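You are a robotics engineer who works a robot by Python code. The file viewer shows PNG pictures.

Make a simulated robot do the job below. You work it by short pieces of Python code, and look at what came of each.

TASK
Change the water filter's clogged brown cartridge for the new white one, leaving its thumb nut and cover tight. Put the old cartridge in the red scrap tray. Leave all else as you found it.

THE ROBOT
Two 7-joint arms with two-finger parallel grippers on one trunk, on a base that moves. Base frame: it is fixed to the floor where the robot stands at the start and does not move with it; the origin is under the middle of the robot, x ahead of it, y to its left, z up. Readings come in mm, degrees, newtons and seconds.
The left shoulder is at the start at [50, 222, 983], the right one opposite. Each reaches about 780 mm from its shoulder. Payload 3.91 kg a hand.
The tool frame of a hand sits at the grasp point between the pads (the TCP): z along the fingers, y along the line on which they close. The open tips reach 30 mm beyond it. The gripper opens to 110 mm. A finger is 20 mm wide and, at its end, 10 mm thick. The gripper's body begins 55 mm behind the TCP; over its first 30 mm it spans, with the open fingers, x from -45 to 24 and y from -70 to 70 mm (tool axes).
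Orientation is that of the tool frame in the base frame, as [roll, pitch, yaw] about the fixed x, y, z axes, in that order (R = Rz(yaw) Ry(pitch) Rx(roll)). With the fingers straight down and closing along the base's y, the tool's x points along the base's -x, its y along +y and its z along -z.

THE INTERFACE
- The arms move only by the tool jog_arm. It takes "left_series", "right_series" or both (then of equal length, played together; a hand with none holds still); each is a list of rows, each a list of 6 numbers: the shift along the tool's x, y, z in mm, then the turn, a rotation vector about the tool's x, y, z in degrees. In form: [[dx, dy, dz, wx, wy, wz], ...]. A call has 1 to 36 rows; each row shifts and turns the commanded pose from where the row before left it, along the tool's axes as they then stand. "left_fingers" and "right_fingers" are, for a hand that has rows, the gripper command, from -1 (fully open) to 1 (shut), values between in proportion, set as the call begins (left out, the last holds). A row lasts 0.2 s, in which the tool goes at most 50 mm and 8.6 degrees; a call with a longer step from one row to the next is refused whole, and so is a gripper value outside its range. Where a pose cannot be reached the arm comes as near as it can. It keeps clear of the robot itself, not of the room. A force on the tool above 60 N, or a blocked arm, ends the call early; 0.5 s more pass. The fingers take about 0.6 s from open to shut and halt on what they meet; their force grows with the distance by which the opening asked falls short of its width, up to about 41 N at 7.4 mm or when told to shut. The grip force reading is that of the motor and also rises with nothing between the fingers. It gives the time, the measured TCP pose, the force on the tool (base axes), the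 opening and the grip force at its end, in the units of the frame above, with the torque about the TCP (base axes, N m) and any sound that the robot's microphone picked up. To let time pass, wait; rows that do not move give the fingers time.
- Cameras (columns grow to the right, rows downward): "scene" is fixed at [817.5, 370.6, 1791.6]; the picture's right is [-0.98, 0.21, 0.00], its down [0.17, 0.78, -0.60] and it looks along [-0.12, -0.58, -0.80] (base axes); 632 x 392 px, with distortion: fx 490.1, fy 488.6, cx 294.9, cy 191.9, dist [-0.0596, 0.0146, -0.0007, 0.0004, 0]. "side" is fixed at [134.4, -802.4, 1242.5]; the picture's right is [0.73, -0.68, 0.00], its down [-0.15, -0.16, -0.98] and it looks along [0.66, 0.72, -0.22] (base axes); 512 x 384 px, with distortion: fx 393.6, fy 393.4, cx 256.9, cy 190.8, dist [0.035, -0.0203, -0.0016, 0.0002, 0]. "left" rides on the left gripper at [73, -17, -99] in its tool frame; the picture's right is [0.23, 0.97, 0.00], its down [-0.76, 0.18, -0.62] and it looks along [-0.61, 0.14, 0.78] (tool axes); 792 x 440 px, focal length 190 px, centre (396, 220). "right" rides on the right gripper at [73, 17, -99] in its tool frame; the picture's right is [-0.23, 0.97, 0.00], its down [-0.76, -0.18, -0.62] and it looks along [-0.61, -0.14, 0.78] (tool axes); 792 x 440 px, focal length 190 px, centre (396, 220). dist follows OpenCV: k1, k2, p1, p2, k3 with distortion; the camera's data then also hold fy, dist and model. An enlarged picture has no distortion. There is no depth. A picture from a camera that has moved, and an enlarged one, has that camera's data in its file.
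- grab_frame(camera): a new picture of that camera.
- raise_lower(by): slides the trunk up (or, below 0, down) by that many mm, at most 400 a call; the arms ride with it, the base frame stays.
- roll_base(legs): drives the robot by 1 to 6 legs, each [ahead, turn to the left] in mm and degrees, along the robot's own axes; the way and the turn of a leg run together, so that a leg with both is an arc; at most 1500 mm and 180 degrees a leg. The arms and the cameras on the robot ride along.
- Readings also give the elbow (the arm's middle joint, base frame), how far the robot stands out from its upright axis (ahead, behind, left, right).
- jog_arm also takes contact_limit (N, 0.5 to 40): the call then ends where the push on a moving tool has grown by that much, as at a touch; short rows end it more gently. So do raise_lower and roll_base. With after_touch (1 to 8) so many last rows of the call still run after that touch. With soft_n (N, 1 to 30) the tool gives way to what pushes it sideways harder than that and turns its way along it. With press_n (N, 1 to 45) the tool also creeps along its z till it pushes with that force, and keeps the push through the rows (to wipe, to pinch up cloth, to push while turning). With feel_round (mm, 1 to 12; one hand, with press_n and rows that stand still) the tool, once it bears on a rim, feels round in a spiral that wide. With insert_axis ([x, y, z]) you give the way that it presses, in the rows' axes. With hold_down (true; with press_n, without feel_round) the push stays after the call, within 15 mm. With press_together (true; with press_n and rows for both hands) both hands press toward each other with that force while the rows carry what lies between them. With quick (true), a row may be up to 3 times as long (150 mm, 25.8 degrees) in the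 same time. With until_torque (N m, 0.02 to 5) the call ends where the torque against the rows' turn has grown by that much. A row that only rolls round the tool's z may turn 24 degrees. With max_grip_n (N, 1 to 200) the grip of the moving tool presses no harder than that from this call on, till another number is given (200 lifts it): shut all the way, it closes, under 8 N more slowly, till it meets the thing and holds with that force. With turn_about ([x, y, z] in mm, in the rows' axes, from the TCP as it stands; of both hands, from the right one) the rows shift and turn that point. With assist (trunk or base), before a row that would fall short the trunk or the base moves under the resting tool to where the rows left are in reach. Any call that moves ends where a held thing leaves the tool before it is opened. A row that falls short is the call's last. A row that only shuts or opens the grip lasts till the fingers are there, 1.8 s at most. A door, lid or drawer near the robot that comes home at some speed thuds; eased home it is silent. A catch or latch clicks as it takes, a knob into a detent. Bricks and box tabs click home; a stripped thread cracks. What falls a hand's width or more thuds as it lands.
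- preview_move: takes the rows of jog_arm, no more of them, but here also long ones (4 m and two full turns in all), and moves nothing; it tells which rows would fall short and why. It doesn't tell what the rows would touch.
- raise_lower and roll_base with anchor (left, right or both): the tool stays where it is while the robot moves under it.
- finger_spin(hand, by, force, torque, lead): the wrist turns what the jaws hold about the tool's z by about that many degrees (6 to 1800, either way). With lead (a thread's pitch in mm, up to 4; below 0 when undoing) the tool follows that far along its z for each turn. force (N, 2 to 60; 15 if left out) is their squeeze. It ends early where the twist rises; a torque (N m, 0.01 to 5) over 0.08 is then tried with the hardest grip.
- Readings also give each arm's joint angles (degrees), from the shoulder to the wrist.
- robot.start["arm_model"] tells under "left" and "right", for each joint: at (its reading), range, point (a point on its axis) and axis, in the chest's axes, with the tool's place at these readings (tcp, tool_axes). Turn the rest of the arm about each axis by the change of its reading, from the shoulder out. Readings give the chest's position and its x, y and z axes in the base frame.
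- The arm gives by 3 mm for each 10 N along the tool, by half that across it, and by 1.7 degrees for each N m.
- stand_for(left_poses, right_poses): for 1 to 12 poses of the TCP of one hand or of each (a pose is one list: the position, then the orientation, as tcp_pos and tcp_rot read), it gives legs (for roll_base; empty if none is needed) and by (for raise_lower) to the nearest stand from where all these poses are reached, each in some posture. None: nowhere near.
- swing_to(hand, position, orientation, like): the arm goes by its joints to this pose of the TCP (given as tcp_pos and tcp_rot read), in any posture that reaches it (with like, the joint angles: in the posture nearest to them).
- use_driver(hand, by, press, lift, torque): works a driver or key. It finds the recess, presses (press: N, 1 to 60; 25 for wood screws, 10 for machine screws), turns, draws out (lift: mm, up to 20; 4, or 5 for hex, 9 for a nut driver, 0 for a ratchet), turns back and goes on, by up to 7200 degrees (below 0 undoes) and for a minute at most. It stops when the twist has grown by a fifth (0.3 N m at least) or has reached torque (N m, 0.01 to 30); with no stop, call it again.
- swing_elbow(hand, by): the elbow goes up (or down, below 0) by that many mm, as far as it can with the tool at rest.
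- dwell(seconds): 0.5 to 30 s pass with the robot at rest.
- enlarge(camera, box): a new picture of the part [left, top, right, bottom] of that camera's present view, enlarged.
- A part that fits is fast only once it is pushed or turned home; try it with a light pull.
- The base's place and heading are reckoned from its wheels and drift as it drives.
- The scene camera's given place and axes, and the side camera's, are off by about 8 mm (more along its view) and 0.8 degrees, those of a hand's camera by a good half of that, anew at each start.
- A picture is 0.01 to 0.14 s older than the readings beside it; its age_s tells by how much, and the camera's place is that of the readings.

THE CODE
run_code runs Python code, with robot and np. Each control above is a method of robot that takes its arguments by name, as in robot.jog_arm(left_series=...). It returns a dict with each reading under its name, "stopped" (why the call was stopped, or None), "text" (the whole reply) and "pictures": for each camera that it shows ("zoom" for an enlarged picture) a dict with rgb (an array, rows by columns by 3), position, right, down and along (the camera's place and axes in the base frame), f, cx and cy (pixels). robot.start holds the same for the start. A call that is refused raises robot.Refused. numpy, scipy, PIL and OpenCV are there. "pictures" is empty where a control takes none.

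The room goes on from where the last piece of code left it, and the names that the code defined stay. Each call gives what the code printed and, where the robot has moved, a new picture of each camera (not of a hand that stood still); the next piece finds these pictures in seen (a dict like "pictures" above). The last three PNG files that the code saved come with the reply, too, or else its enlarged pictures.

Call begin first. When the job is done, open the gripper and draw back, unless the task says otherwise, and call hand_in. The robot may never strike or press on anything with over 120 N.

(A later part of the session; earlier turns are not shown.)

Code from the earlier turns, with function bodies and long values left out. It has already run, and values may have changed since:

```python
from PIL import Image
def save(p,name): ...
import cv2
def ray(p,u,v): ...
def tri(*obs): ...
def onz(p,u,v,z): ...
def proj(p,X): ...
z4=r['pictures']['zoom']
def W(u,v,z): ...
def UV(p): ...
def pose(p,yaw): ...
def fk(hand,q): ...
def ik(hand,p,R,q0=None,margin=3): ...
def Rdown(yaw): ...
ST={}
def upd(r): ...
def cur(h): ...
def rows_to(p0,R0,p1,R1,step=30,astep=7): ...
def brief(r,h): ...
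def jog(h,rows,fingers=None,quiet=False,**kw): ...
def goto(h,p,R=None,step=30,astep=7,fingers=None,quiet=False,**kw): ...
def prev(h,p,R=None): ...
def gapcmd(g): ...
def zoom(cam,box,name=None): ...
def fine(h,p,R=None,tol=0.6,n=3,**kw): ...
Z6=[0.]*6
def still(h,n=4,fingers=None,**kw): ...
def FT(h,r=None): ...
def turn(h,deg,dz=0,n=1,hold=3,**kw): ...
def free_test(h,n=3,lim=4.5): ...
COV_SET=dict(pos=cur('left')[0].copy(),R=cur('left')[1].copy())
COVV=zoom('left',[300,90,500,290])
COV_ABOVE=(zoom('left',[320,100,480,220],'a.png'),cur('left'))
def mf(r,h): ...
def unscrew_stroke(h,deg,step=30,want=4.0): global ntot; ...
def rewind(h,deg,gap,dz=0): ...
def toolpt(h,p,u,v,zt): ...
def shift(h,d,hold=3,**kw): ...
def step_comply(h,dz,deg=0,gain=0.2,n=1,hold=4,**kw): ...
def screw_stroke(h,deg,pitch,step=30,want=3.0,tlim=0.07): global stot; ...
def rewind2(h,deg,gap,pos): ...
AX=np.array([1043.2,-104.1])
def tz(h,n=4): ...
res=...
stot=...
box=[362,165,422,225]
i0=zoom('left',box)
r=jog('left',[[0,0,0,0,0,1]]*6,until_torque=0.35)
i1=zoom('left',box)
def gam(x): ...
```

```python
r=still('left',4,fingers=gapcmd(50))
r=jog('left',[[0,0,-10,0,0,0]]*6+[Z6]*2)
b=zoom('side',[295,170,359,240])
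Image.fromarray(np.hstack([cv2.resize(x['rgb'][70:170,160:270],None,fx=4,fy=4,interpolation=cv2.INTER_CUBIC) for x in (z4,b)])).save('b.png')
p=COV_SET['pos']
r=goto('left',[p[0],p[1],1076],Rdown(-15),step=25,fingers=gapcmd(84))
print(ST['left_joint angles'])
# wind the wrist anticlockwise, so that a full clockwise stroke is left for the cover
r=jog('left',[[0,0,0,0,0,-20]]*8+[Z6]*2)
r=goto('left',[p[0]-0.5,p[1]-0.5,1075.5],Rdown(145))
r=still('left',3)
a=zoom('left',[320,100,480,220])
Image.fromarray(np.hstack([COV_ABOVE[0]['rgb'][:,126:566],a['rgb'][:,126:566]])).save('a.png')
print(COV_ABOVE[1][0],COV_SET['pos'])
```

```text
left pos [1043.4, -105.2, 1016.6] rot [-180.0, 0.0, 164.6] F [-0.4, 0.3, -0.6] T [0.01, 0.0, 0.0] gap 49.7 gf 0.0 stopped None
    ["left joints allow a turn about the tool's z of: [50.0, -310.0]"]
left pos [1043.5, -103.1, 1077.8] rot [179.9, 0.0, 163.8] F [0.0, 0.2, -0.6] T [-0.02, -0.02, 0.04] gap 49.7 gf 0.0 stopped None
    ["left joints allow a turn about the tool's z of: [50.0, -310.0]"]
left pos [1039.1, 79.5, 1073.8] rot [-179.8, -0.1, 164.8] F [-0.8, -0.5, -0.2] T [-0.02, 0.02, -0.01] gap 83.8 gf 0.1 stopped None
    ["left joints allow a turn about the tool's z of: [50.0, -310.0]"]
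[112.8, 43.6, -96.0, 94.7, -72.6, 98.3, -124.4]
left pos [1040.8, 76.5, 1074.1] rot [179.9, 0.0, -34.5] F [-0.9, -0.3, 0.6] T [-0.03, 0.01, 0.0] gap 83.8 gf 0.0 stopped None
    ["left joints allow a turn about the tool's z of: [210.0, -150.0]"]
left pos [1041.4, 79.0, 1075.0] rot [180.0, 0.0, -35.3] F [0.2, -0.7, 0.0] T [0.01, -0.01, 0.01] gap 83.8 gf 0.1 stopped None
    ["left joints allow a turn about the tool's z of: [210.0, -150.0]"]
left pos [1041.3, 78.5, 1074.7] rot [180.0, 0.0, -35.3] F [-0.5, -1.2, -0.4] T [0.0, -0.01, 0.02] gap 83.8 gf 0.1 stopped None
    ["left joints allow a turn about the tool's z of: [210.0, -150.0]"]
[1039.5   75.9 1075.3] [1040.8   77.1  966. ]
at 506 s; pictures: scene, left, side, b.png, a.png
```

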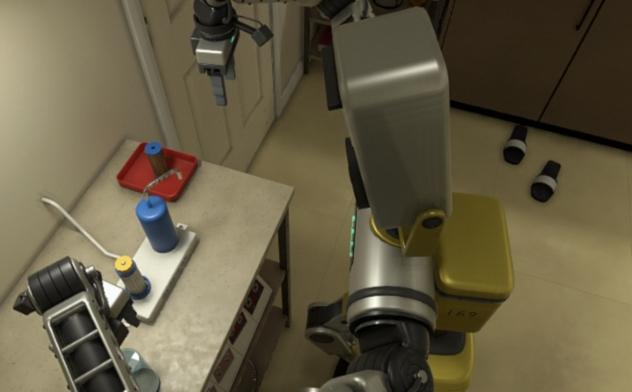

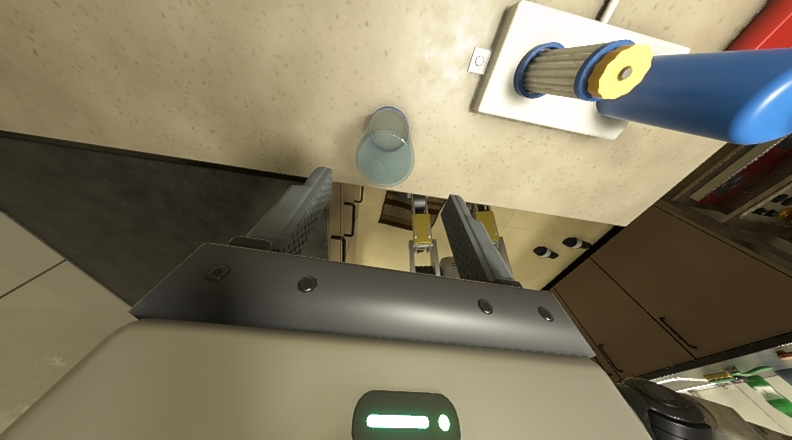

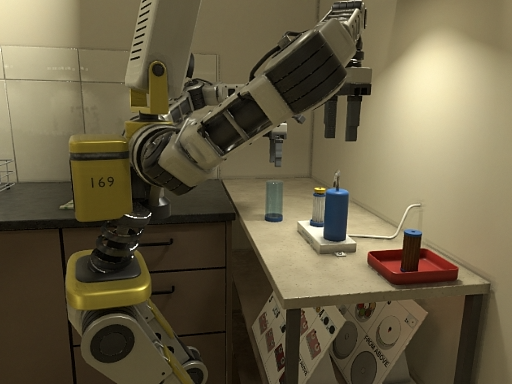

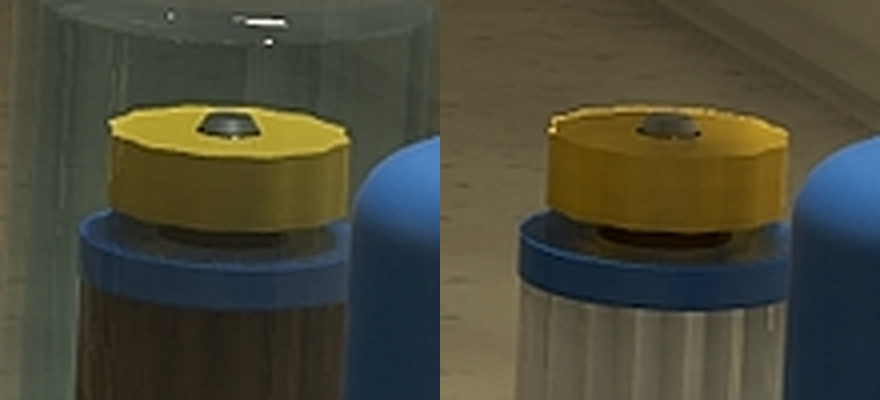

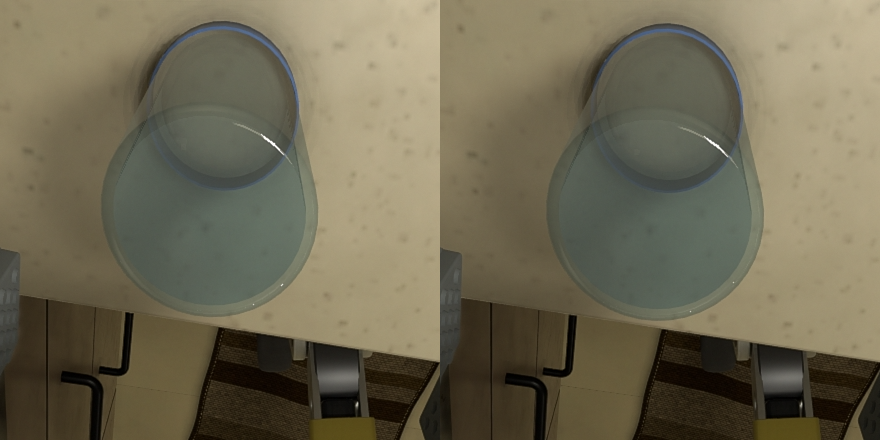

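```python
r=jog('left',[[0,0,8.5,0,0,0]]*2+[Z6]*3)
a=zoom('left',[340,110,460,210],'a.png')
```

```text
left pos [1040.8, 78.8, 1058.0] rot [180.0, 0.0, -35.3] F [-0.3, 0.1, 0.0] T [0.01, 0.03, 0.03] gap 83.8 gf 0.1 stopped None
    ["left joints allow a turn about the tool's z of: [210.0, -150.0]"]
at 507 s; pictures: scene, left, side, a.png
```

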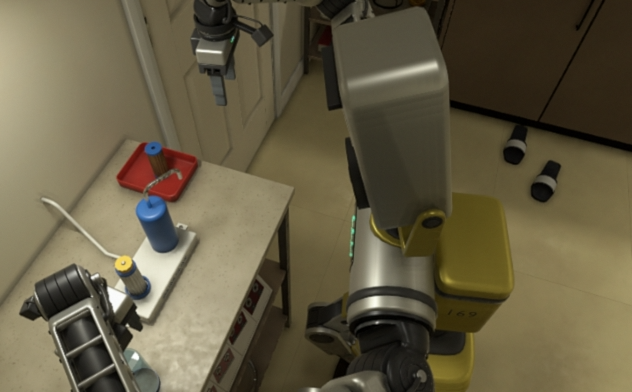

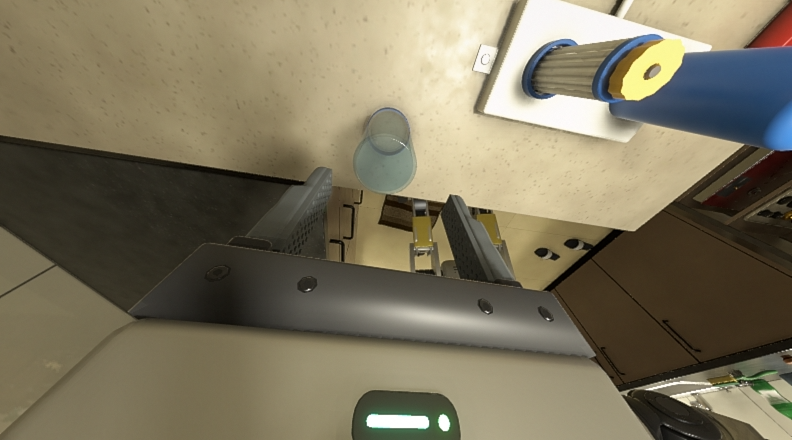

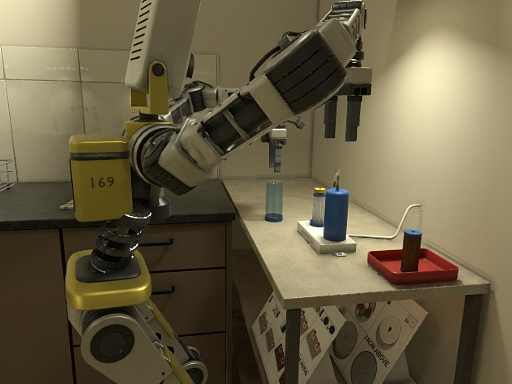

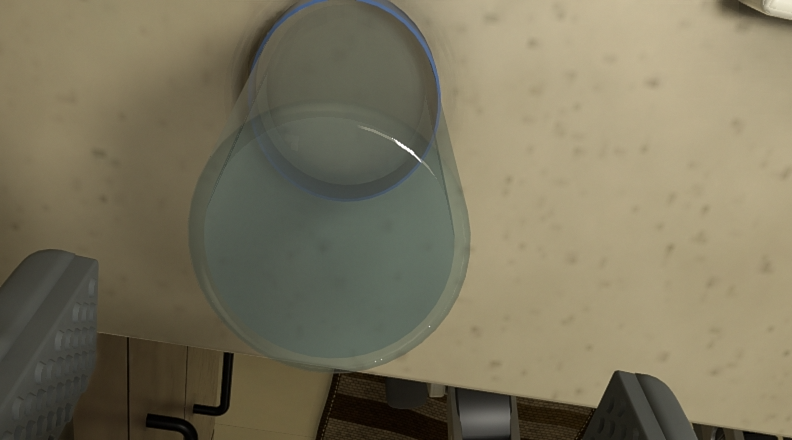

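```python
ref=toolpt('left',a,360.3,253.5,68.7); now=toolpt('left',a,329.5,237.5,68.7); off=now-ref; print(off)
r=jog('left',[[off[0]/2,off[1]/2,0,0,0,0]]*2+[Z6]*3)
a=zoom('left',[340,110,460,210],'a.png')
```

```text
[ 1.94001488 -6.98256454  0.        ]
left pos [1047.4, 83.1, 1057.3] rot [180.0, 0.0, -35.3] F [0.7, -0.7, 0.5] T [-0.01, -0.03, -0.04] gap 83.8 gf 0.1 stopped None
    ["left joints allow a turn about the tool's z of: [200.0, -150.0]"]
at 508 s; pictures: scene, left, side, a.png
```

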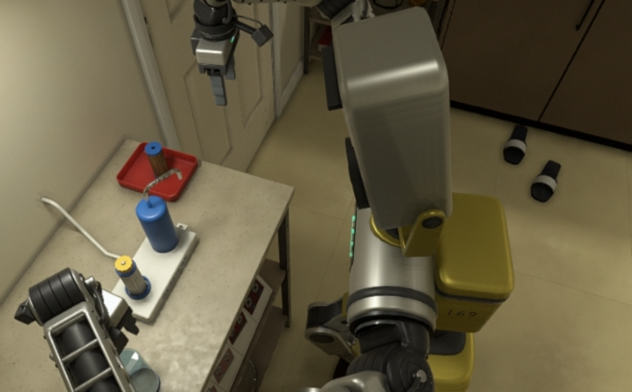

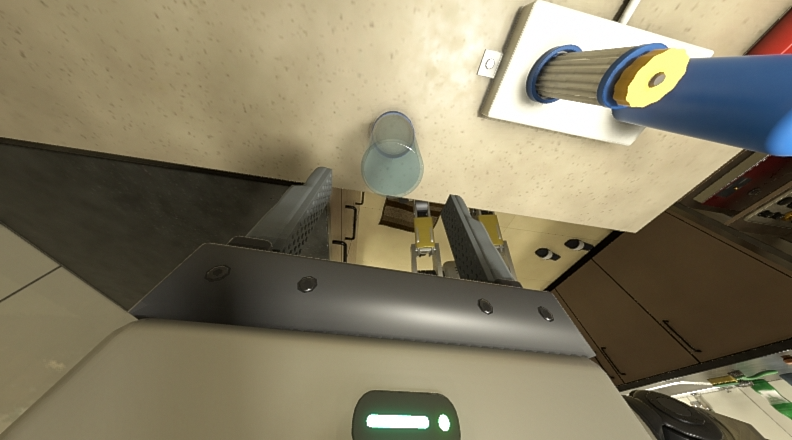

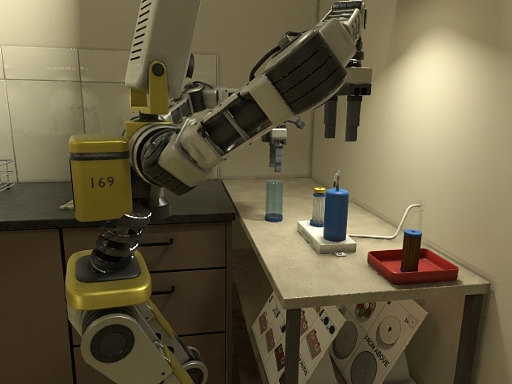

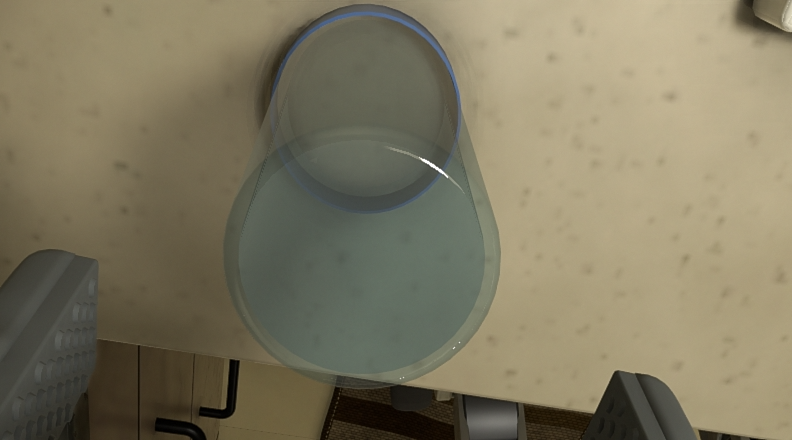

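```python
r=jog('left',[[0,0,91.5/13,0,0,0]]*13+[Z6]*2,contact_limit=4)
a0=zoom('left',[300,90,500,290])
r=still('left',9,fingers=1,max_grip_n=15)
r=still('left',4,fingers=1,max_grip_n=200); print(mf(r,'left'))
a=zoom('left',[300,90,500,290])
Image.fromarray(np.hstack([x['rgb'][:,176:616] for x in (COVV,a0,a)])).save('a.png')
```

```text
left pos [1046.0, 80.3, 966.5] rot [180.0, 0.0, -35.3] F [0.2, -0.6, 0.6] T [0.01, -0.02, 0.01] gap 83.8 gf 0.0 stopped None
    ["left joints allow a turn about the tool's z of: [200.0, -140.0]"]
left pos [1046.1, 80.4, 966.6] rot [-179.9, 0.0, -35.3] F [0.9, -1.3, 1.0] T [-0.02, 0.01, 0.0] gap 57.0 gf 12.2 stopped None
    ["left joints allow a turn about the tool's z of: [200.0, -140.0]"]
left pos [1046.1, 80.4, 966.6] rot [-179.9, 0.0, -35.3] F [0.7, -0.1, -0.2] T [-0.01, -0.03, -0.01] gap 56.5 gf 40.3 stopped None
    ["left joints allow a turn about the tool's z of: [200.0, -140.0]"]
[ 0.35 -0.09 -0.15]
at 517 s; pictures: scene, left, side, a.png
```

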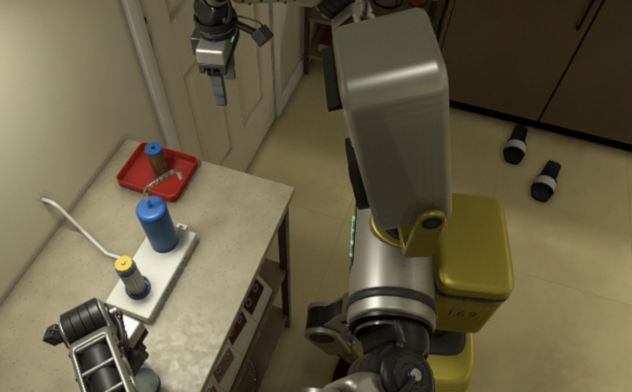

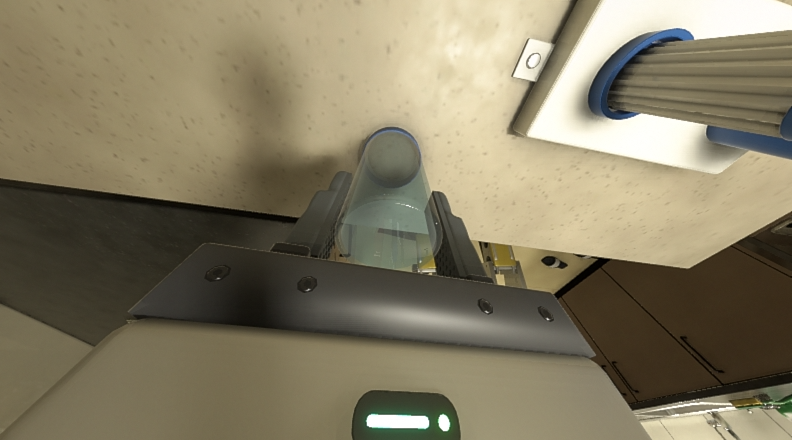

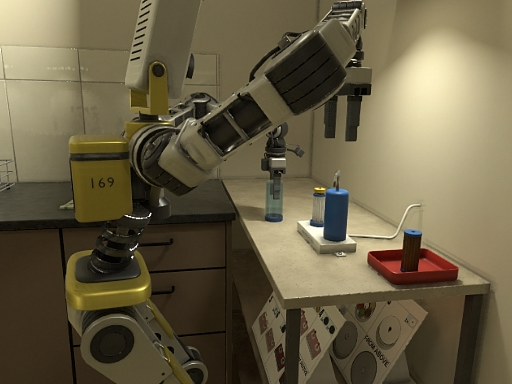

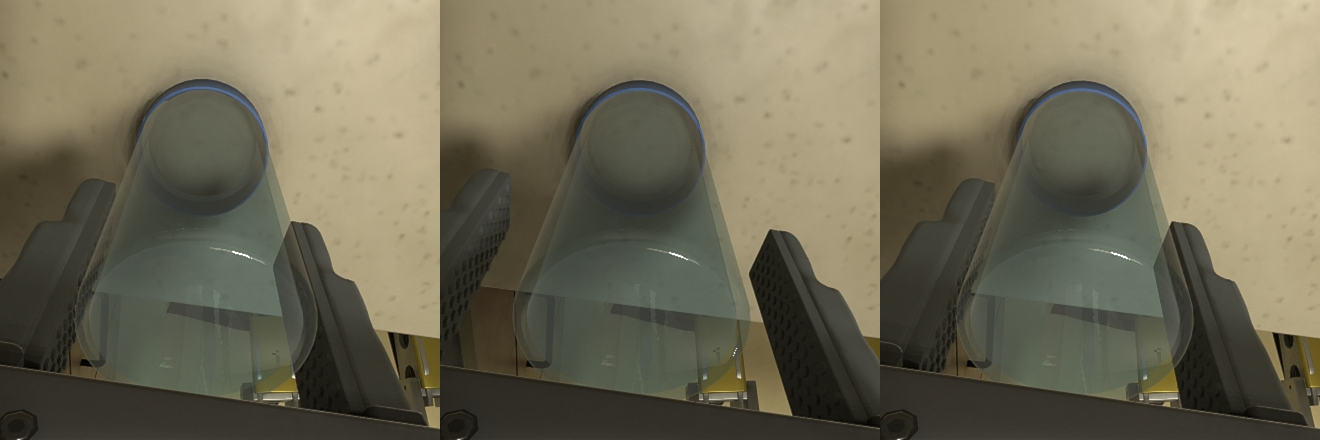

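```python
r=jog('left',[[0,0,-5,0,0,0]]*3+[[0,0,-22,0,0,0]]*7+[Z6])
r=jog('left',[[0,0,0,0,0,-15]]*8+[Z6])
r=goto('left',[AX[0],AX[1],1135],Rdown(265),step=20)
r=goto('left',[AX[0],AX[1],1112],Rdown(265),step=6,contact_limit=3)
r=still('left',3)
zoom('left',[320,100,480,220],'a.png'); zoom('side',[295,150,359,230],'b.png')
```

```text
left pos [1044.5, 83.2, 1137.5] rot [-179.9, 0.0, -35.3] F [-1.0, -0.4, -0.7] T [0.02, -0.02, 0.03] gap 56.5 gf 41.1 stopped None
    ["left joints allow a turn about the tool's z of: [200.0, -160.0]"]
left pos [1046.6, 79.7, 1137.2] rot [179.8, -0.1, 84.9] F [0.0, -0.1, -1.0] T [0.01, -0.02, 0.01] gap 56.5 gf 40.2 stopped None
    ["left joints allow a turn about the tool's z of: [320.0, -40.0]"]
left pos [1041.9, -101.8, 1133.3] rot [180.0, 0.0, 84.6] F [-0.2, -0.4, -1.6] T [-0.02, 0.01, -0.03] gap 56.5 gf 40.7 stopped None
    ["left joints allow a turn about the tool's z of: [320.0, -30.0]"]
left pos [1044.2, -105.2, 1112.7] rot [-179.5, -0.1, 85.2] F [0.5, 0.0, -1.5] T [0.02, -0.01, 0.0] gap 56.5 gf 40.9 stopped None
    ["left joints allow a turn about the tool's z of: [330.0, -30.0]"]
left pos [1044.0, -105.3, 1113.0] rot [-179.5, -0.1, 85.2] F [-0.8, -0.3, -0.8] T [-0.01, 0.05, 0.0] gap 56.5 gf 40.4 stopped None
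    ["left joints allow a turn about the tool's z of: [330.0, -30.0]"]
at 526 s; pictures: scene, left, side, a.png, b.png
```

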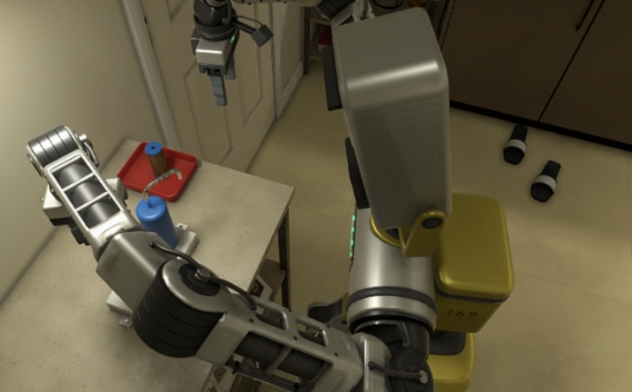

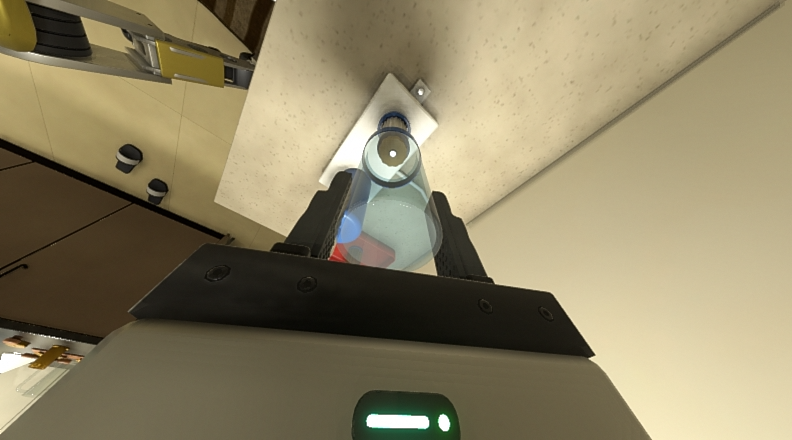

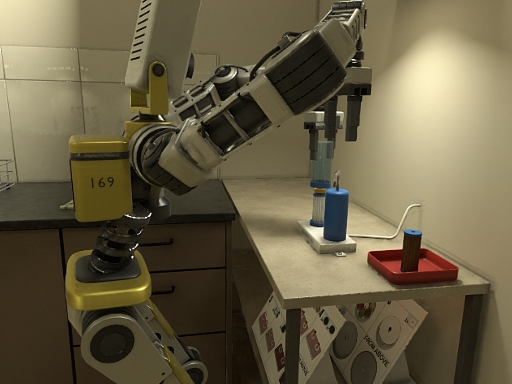

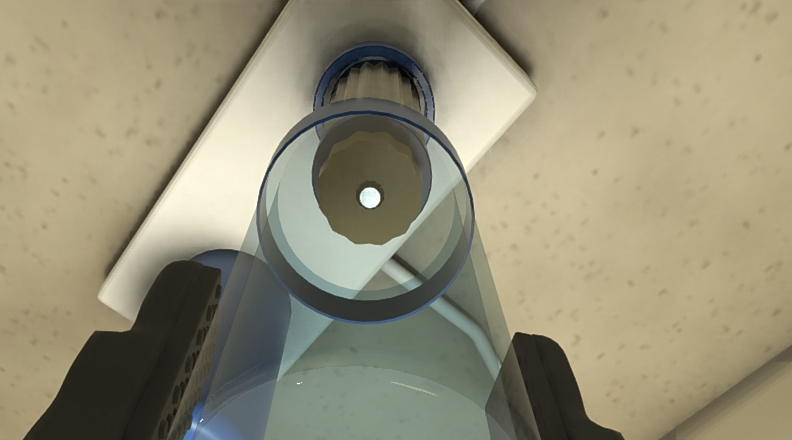

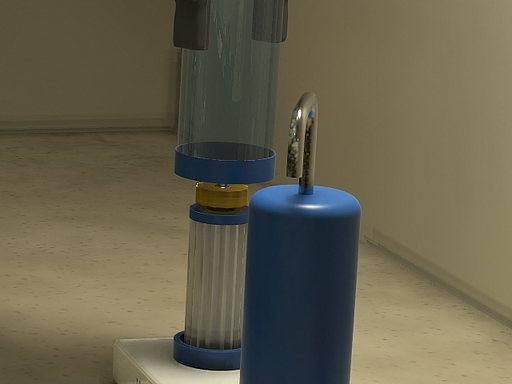

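```python
r=goto('left',[AX[0],AX[1],1050],Rdown(265),step=6,contact_limit=3)
r=goto('left',[AX[0],AX[1],1012],Rdown(265),step=4,contact_limit=3)
r=still('left',3); print(mf(r,'left'))
zoom('left',[350,110,435,195],'a.png'); zoom('side',[295,190,345,240],'b.png'); zoom('scene',[110,260,165,315],'c.png')
```

```text
left pos [1043.5, -103.8, 1050.4] rot [179.9, 0.1, 85.2] F [0.5, 0.1, 0.0] T [-0.01, -0.01, 0.05] gap 56.5 gf 39.9 stopped None
    ["left joints allow a turn about the tool's z of: [330.0, -30.0]"]
left pos [1043.2, -102.9, 1011.5] rot [179.9, 0.0, 84.6] F [-0.5, 0.6, -0.7] T [0.01, -0.03, -0.04] gap 56.5 gf 40.2 stopped None
    ["left joints allow a turn about the tool's z of: [330.0, -30.0]"]
left pos [1043.0, -103.1, 1011.9] rot [179.9, 0.0, 84.6] F [0.2, -0.7, -1.0] T [0.03, -0.01, 0.03] gap 56.5 gf 40.8 stopped None
    ["left joints allow a turn about the tool's z of: [330.0, -30.0]"]
[ 0.04 -0.09 -1.48]
at 532 s; pictures: scene, left, side, a.png, b.png, c.png
```

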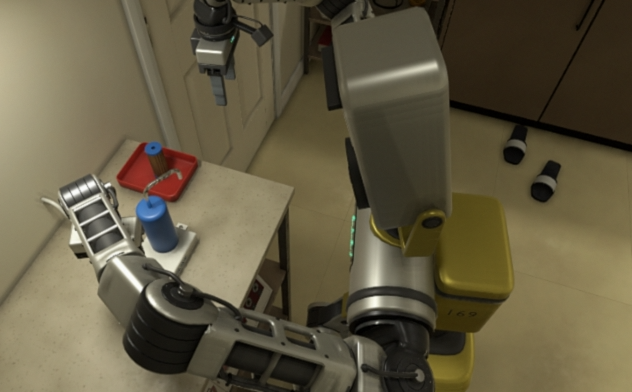

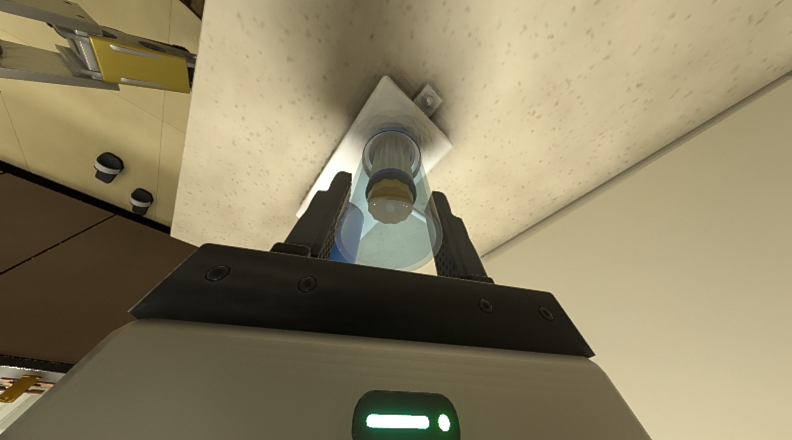

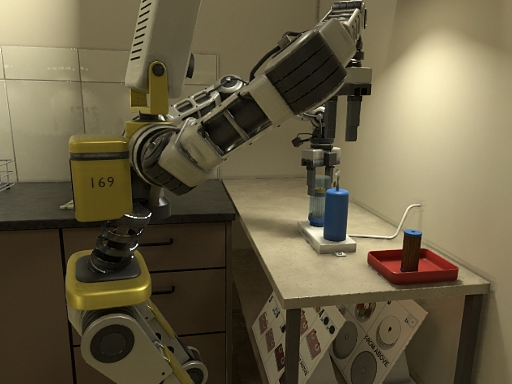

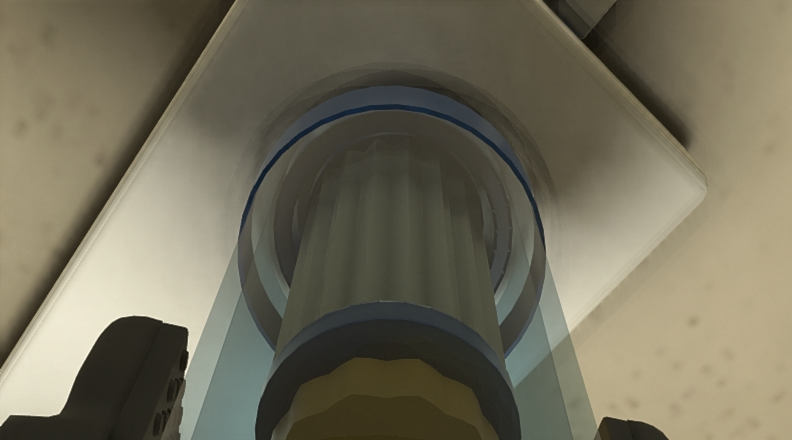

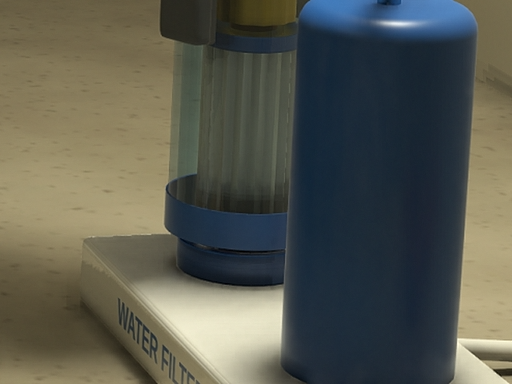

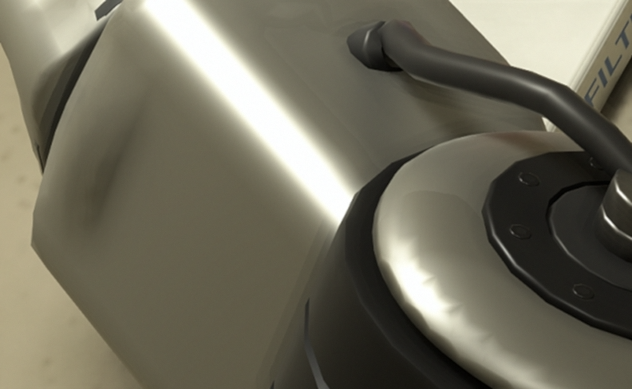

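```python
for k in range(16):
    r=step_comply('left',1.0)
    if mf(r,'left')[2]>3: break
zoom('left',[350,110,435,195],'a.png'); zoom('side',[295,170,359,240],'b.png')
```

```text
[1043.6, -102.5, 1010.9] [179.9, 0.0, 84.6] F [-0.41 -0.13 -0.98] Tz -0.02 gap 56.5 
[1043.6, -102.5, 1011.0] [179.9, 0.0, 84.6] F [ 0.21 -0.03 -0.82] Tz -0.02 gap 56.5 
[1043.5, -102.8, 1010.1] [179.9, 0.0, 84.6] F [ 0.13 -0.11 -1.1 ] Tz 0.01 gap 56.5 
[1043.8, -102.9, 1009.4] [179.9, 0.0, 84.6] F [ 0.1   0.05 -0.81] Tz -0.01 gap 56.5 
[1044.0, -103.0, 1007.5] [179.9, 0.0, 84.6] F [-0.02 -0.46 -0.97] Tz 0.04 gap 56.5 
[1043.8, -103.2, 1007.1] [179.9, 0.2, 84.6] F [-1.16 -0.36 -1.01] Tz -0.01 gap 56.5 
[1044.4, -103.7, 1006.4] [180.0, 0.1, 84.6] F [-1.7  -0.84 -1.61] Tz -0.04 gap 56.5 
[1044.4, -103.7, 1006.4] [180.0, 0.1, 84.6] F [-2.87  0.14 -0.59] Tz -0.04 gap 56.5 
[1044.4, -103.7, 1006.4] [180.0, 0.1, 84.6] F [-2.81  0.27  1.19] Tz 0.01 gap 56.5 
[1044.4, -103.7, 1006.4] [180.0, 0.1, 84.6] F [-0.79 -0.16  3.02] Tz 0.04 gap 56.5
at 543 s; pictures: scene, left, side, a.png, b.png
```

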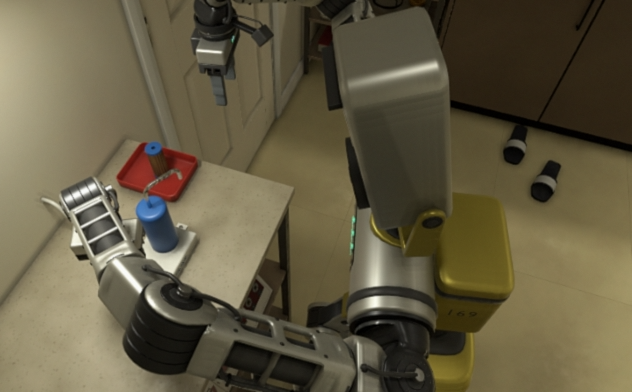

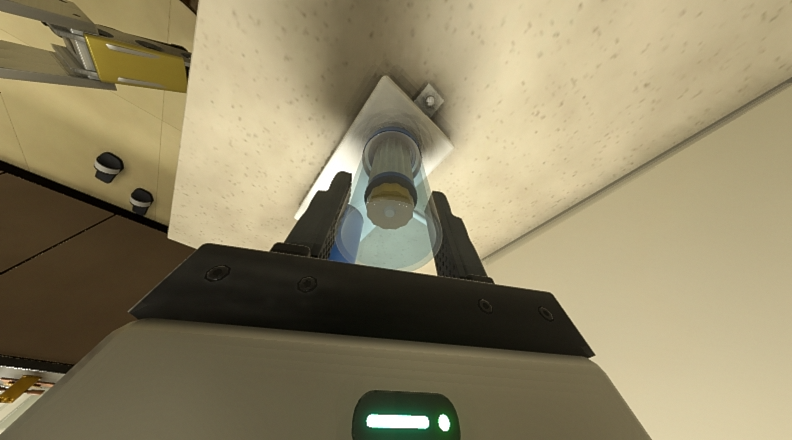

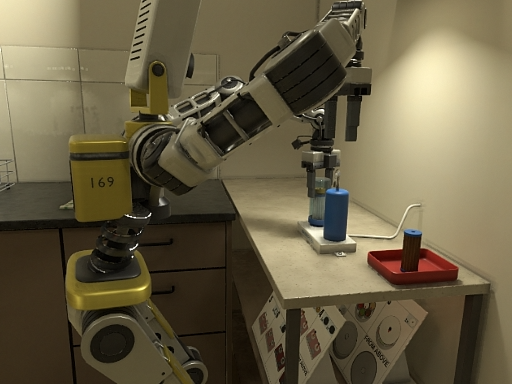

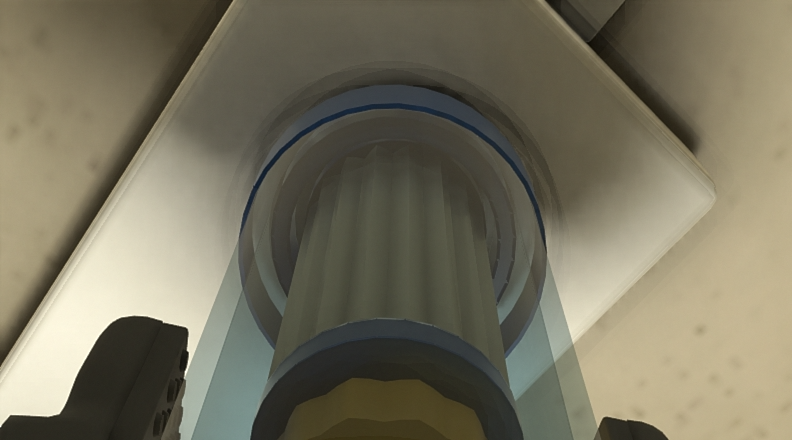

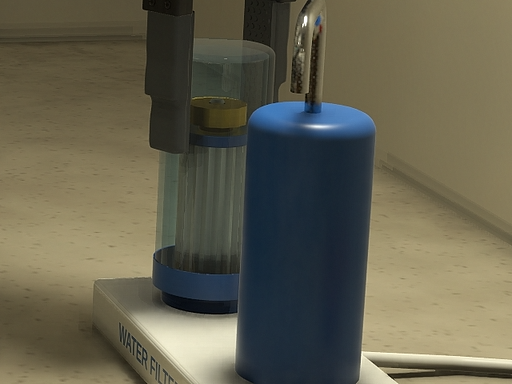

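```python
stot=0
print(screw_stroke('left',300,3.0,want=3.0,tlim=0.2))
zoom('side',[295,170,359,240],'b.png')
print('free?',free_test('left',n=5,lim=4.0))
```

```text
30 [1044.8, -103.8, 1006.2] [-180.0, 0.1, 54.9] F [ 2.56 -2.33  2.35] Tz -0.04 gap 56.5 
60 [1044.0, -104.5, 1005.5] [180.0, 0.1, 25.0] F [ 2.51 -1.61  2.37] Tz -0.02 gap 56.5 
90 [1044.1, -105.0, 1005.2] [179.9, 0.1, -5.0] F [ 5.11 -3.61  2.56] Tz 0.06 gap 56.5 
120 [1044.6, -105.6, 1005.4] [-179.9, -0.1, -35.1] F [ 5.37 -3.6   4.25] Tz -0.04 gap 56.5 
150 [1044.2, -105.9, 1005.2] [-179.9, -0.1, -65.1] F [ 3.3  -5.5   4.06] Tz -0.06 gap 56.5 
180 [1042.7, -105.5, 1005.1] [179.9, -0.1, -94.8] F [-0.31 -3.37  4.44] Tz -0.01 gap 56.5 
210 [1042.3, -106.0, 1003.1] [179.9, 0.0, -125.0] F [-1.89  0.42  4.98] Tz -0.03 gap 56.5 
240 [1042.0, -105.6, 1002.9] [180.0, 0.0, -155.0] F [-2.77  0.84  2.34] Tz -0.05 gap 56.5 
270 [1042.4, -104.7, 1002.6] [-180.0, -0.1, 174.8] F [-2.2   2.45  2.6 ] Tz -0.05 gap 56.5 
300 [1042.6, -104.2, 1002.4] [180.0, 0.0, 145.1] F [-2.35  2.59  3.1 ] Tz 0.01 gap 56.5 
more
yaw [180.0, 0.0, 145.1] pos [1042.5, -104.2, 1002.4] Ft [ 0.6  1.7 -3.1] Tt [ 0.1   0.3  -0.04] gap 56.5  
   fz 2.08
yaw [180.0, 0.0, 145.1] pos [1042.5, -104.2, 1002.4] Ft [ 1.2  4.3 -1. ] Tt [ 0.09  0.28 -0.02] gap 56.5  
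   fz 1.05
yaw [180.0, 0.0, 145.1] pos [1042.5, -104.2, 1002.4] Ft [-0.   2.6  2.4] Tt [ 0.1   0.23 -0.01] gap 56.5  
   fz -1.4
yaw [180.0, 0.0, 145.1] pos [1042.5, -104.2, 1002.4] Ft [0.9 3.6 3.7] Tt [0.14 0.2  0.01] gap 56.5  
   fz -3.39
yaw [180.0, -0.1, 145.1] pos [1042.6, -104.2, 1002.4] Ft [2.7 1.1 4.7] Tt [ 0.13  0.14 -0.03] gap 56.5  
   fz -5.19
free? False
at 558 s; pictures: scene, left, side, b.png
```

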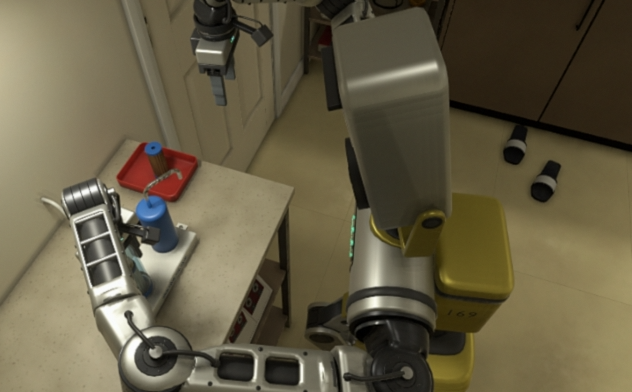

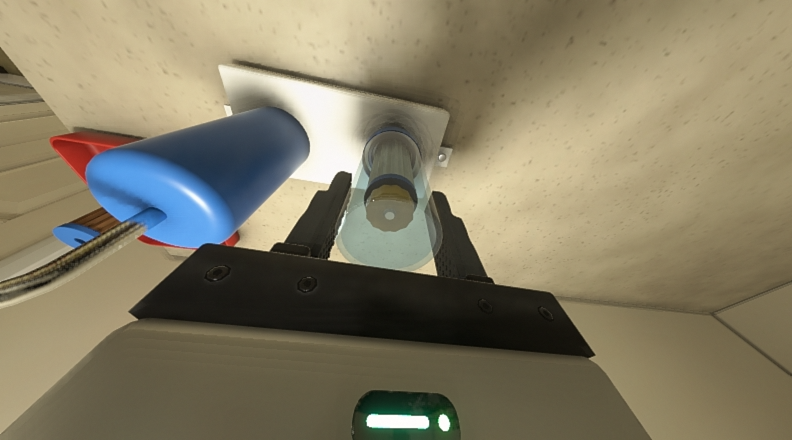

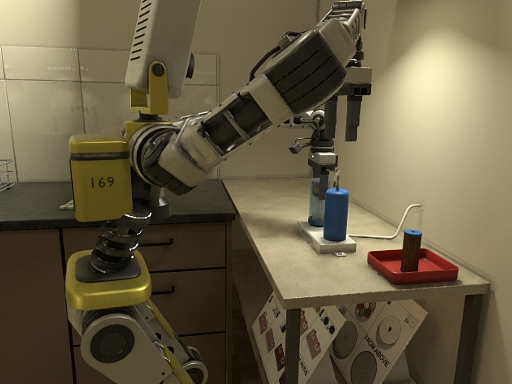

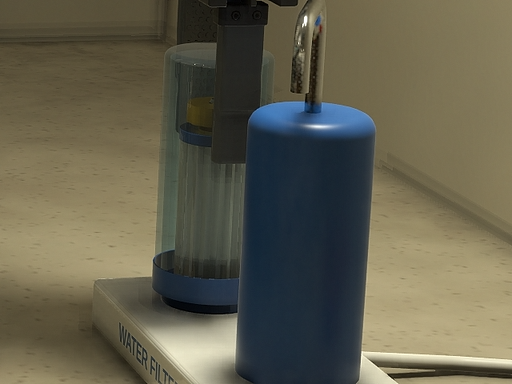

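```python
for s in range(2):
    rewind2('left',-300,78,[AX[0],AX[1]-0.3,1001-2.5*s])
    res=screw_stroke('left',300,3.0,want=1.5,tlim=0.15); print(res)
    if res!='more': break
if res=='more':
    rewind2('left',-300,78,[AX[0],AX[1]-0.3,997])
    res=screw_stroke('left',120,3.0,want=1.0,tlim=0.15); print(res)
if res=='more':
    res=screw_stroke('left',120,3.0,step=6,want=1.0,tlim=0.30); print(res)
zoom('side',[295,170,359,240],'b.png')
```

```text
regrip [1043.1, -103.8, 1002.4] [-180.0, -0.2, 84.7] [-0.19 -0.09 -0.08] 56.6
330 [1043.5, -104.0, 1002.1] [-180.0, -0.3, 55.0] F [ 0.27 -0.13  0.19] Tz 0.02 gap 56.6 
360 [1043.2, -103.9, 1001.1] [-180.0, -0.2, 24.9] F [-0.91  0.37  2.  ] Tz 0.02 gap 56.6 
390 [1043.3, -104.4, 1000.9] [-180.0, -0.2, -5.3] F [-1.22 -0.17  2.32] Tz 0.06 gap 56.6 
420 [1044.4, -104.7, 1001.1] [180.0, -0.2, -35.5] F [-0.81 -1.85  1.7 ] Tz 0.01 gap 56.6 
450 [1044.0, -105.0, 1000.9] [-180.0, -0.2, -65.4] F [-1.8  -2.21  2.28] Tz -0.05 gap 56.6 
480 [1042.3, -105.6, 1001.6] [-180.0, -0.2, -95.3] F [-2.24 -1.47 -0.07] Tz -0.02 gap 56.6 
510 [1041.8, -105.4, 1001.3] [-179.9, -0.4, -125.3] F [-2.85 -3.69  1.7 ] Tz 0.04 gap 56.6 
540 [1041.5, -105.3, 1000.6] [179.9, -0.4, -155.3] F [-2.77 -1.47  2.12] Tz -0.02 gap 56.6 
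570 [1041.4, -104.8, 1000.3] [-179.9, -0.3, 174.6] F [-3.19  0.19  0.15] Tz -0.03 gap 56.6 
600 [1042.3, -105.4, 999.0] [-180.0, -0.2, 144.8] F [-0.02 -0.38  2.6 ] Tz 0.01 gap 56.6 
more
regrip [1043.0, -103.8, 998.8] [-179.6, 0.1, 84.8] [-1.88  0.53  0.02] 56.8
630 [1043.4, -103.9, 998.6] [-179.7, 0.1, 54.8] F [-0.63 -0.39 -0.16] Tz 0.0 gap 56.8 
660 [1043.9, -104.1, 998.1] [-179.6, 0.1, 24.7] F [ 1.86 -2.21  0.25] Tz -0.04 gap 56.8 
690 [1044.0, -104.6, 997.9] [-179.8, 0.1, -5.1] F [ 0.3  -1.72  0.19] Tz 0.05 gap 56.8 
720 [1044.6, -105.0, 997.1] [-179.7, 0.1, -35.3] F [-0.71 -2.32 -0.03] Tz 0.03 gap 56.8 
750 [1044.3, -105.3, 996.8] [-179.8, 0.1, -65.3] F [-0.85 -1.83  0.04] Tz 0.06 gap 56.8 
780 [1043.1, -105.0, 997.9] [-179.7, 0.1, -95.1] F [-2.05 -0.18  2.1 ] Tz -0.0 gap 56.8 
810 [1042.6, -104.8, 997.7] [-179.6, 0.0, -125.4] F [-1.82 -1.71  1.58] Tz -0.01 gap 56.8 
840 [1041.8, -105.4, 996.5] [-179.7, 0.0, -155.6] F [-4.48 -2.21  2.22] Tz -0.02 gap 56.8 
870 [1041.8, -104.9, 996.2] [-179.8, 0.0, 174.5] F [-4.9  -1.11  1.98] Tz -0.03 gap 56.8 
900 [1041.8, -104.1, 996.0] [-179.7, 0.1, 144.7] F [-2.39  0.15  1.98] Tz -0.01 gap 56.8 
more
regrip [1042.7, -103.2, 997.2] [179.7, 0.2, 85.0] [ 3.06  0.69 -0.18] 56.4
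930 [1042.8, -103.2, 996.9] [179.7, 0.1, 55.0] F [2.94 1.52 0.13] Tz -0.04 gap 56.4 
960 [1042.8, -103.3, 996.7] [179.7, 0.2, 24.9] F [ 2.29 -0.26 -0.04] Tz -0.03 gap 56.4 
990 [1043.6, -104.2, 996.6] [179.6, 0.2, -5.0] F [2.64 0.18 1.54] Tz -0.04 gap 56.4 
1020 [1043.5, -104.3, 996.4] [179.7, 0.2, -34.9] F [ 4.95 -2.23  0.17] Tz -0.02 gap 56.4 
more
1026 [1043.6, -104.3, 996.3] [179.8, 0.2, -41.0] F [ 0.42 -0.09  0.13] Tz 0.03 gap 56.4 
1032 [1043.5, -104.3, 996.3] [179.8, 0.1, -47.0] F [ 2.46 -1.13 -0.2 ] Tz -0.02 gap 56.4 
1038 [1043.5, -104.3, 996.2] [179.7, 0.1, -52.9] F [ 0.47 -0.52  0.28] Tz 0.02 gap 56.4 
1044 [1043.5, -104.3, 996.2] [179.7, 0.3, -59.1] F [ 0.12 -0.15 -0.14] Tz -0.01 gap 56.4 
1050 [1043.5, -104.3, 996.1] [179.7, 0.1, -64.9] F [ 2.78 -0.98  2.18] Tz -0.08 gap 56.4 
1056 [1043.5, -104.4, 996.1] [179.7, 0.1, -70.8] F [0.57 2.27 0.41] Tz -0.07 gap 56.4 
1062 [1043.1, -105.4, 995.7] [179.7, 0.1, -76.9] F [1.67 2.02 1.47] Tz -0.1 gap 56.4 
1068 [1043.2, -105.5, 995.7] [179.7, 0.3, -82.5] F [0.69 2.6  0.67] Tz -0.18 gap 56.4 
1074 [1043.1, -105.4, 995.6] [179.7, 0.1, -88.7] F [ 1.45 -0.19  0.67] Tz -0.21 gap 56.4 
1080 [1043.1, -105.4, 995.6] [179.7, 0.1, -94.8] F [0.29 0.21 2.59] Tz -0.26 gap 56.4 
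1086 [1043.1, -105.7, 995.6] [179.9, 0.3, -97.1] F [-2.3  -1.36 -0.01] Tz -2.11 gap 56.9 
torque
at 620 s; pictures: scene, left, side, b.png
```

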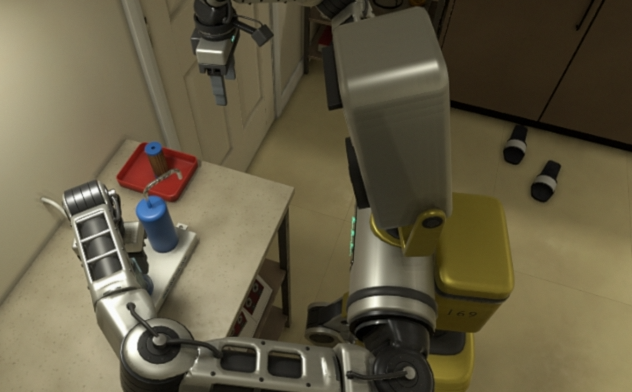

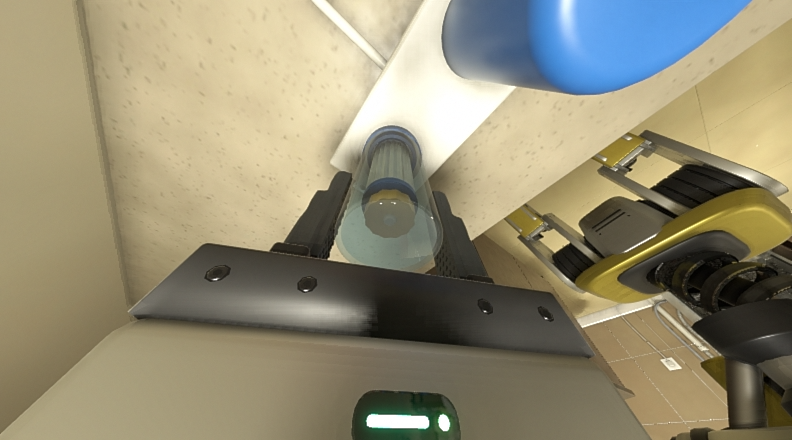

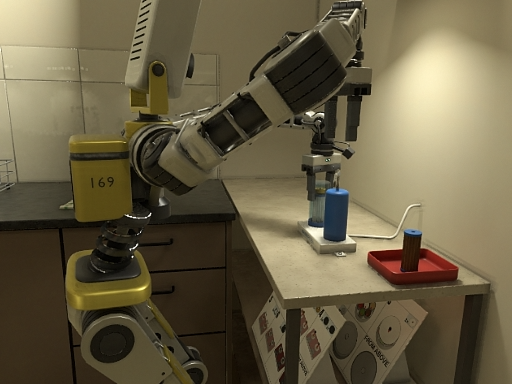

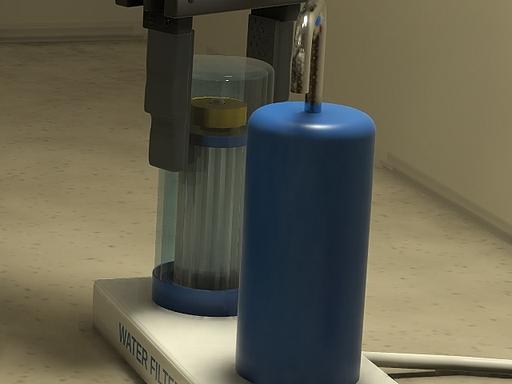

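```python
r=turn('left',-2.0)
r=still('left',5,fingers=gapcmd(84))
r=jog('left',[[0,0,-10,0,0,0]]*9+[Z6]*2)
print({k:v for k,v in ST.items() if not k.startswith(('left_','right_'))})
print([k for k in ST if k.startswith(('left_','right_'))])
b=zoom('side',[295,170,359,240])
Image.fromarray(np.hstack([cv2.resize(x['rgb'][40:330,130:300],None,fx=3,fy=3,interpolation=cv2.INTER_CUBIC) for x in (z4,b)])).save('b.png')
zoom('left',[340,110,460,210],'a.png')
```

```text
yaw [179.9, 0.3, -97.2] pos [1043.1, -105.6, 995.6] Ft [1.2 1.  0.7] Tt [ 0.   -0.26 -1.18] gap 56.8  
left pos [1043.2, -105.4, 995.6] rot [180.0, -0.3, -99.3] F [-0.3, -0.4, 0.1] T [0.02, 0.01, 0.0] gap 83.6 gf 0.0 stopped None
    ["left joints allow a turn about the tool's z of: [140.0, -210.0]"]
left pos [1042.7, -103.6, 1086.7] rot [180.0, -0.3, -99.3] F [-0.3, -1.0, 0.7] T [-0.03, -0.02, 0.02] gap 83.6 gf 0.0 stopped None
    ["left joints allow a turn about the tool's z of: [140.0, -220.0]"]
{'stopped': None, 'time_s': 624.2, 'trunk travel left (down, up)': [-372.0, 111.0], 'robot x, y, heading': [544.5, 37.3, -19.2], 'stands out': [576.0, 293.0, 314.0, 517.0], 'chest position': [544.0, 38.3, 1130.4], 'chest axes': [[0.9436, -0.3312, -0.0001], [0.3312, 0.9436, -0.0001], [0.0001, 0.0, 1.0]], "left joints allow a turn about the tool's z of": [140.0, -220.0], 'stopped in row 11 (left hand)': "the force on the tool changed by as much as was asked; the commanded pose now lies on the row's line, as far along as the tool got", 'stopped in row 14 (left hand)': "the force on the tool changed by as much as was asked; the commanded pose now lies on the row's line, as far along as the tool got", "right joints allow a turn about the tool's z of": [320.0, -40.0], 'right hand out of reach, approached as far as the arm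 can': 'row 7 (row 7: joint 2 at its end (1 is at the shoulder); short by 15.0 mm and 0.0 degrees)', 'stopped in row 15 (right hand)': "the force on the tool changed by as much as was asked; the commanded pose now lies on the row's line, as far along as the tool got", 'stopped in row 2 (right hand)': "the force on the tool changed by as much as was asked; the commanded pose now lies on the row's line, as far along as the tool got", 'stopped in row 3 (right hand)': "the force on the tool changed by as much as was asked; the commanded pose now lies on the row's line, as far along as the tool got", 'stopped in row 22 (right hand)': "the force on the tool changed by as much as was asked; the commanded pose now lies on the row's line, as far along as the tool got", 'stopped in row 4 (left hand)': "the force on the tool changed by as much as was asked; the commanded pose now lies on the row's line, as far along as the tool got"}
['left_tcp_pos', 'left_tcp_rot', 'left_wrist_force', 'left_ft_torque', 'left_finger_gap', 'left_finger_force', 'left_joint angles', 'left_elbow', 'right_tcp_pos', 'right_tcp_rot', 'right_wrist_force', 'right_ft_torque', 'right_finger_gap', 'right_finger_force', 'right_joint angles', 'right_elbow', 'left_mean force', 'right_mean force']
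at 624 s; pictures: scene, left, side, b.png, a.png
```

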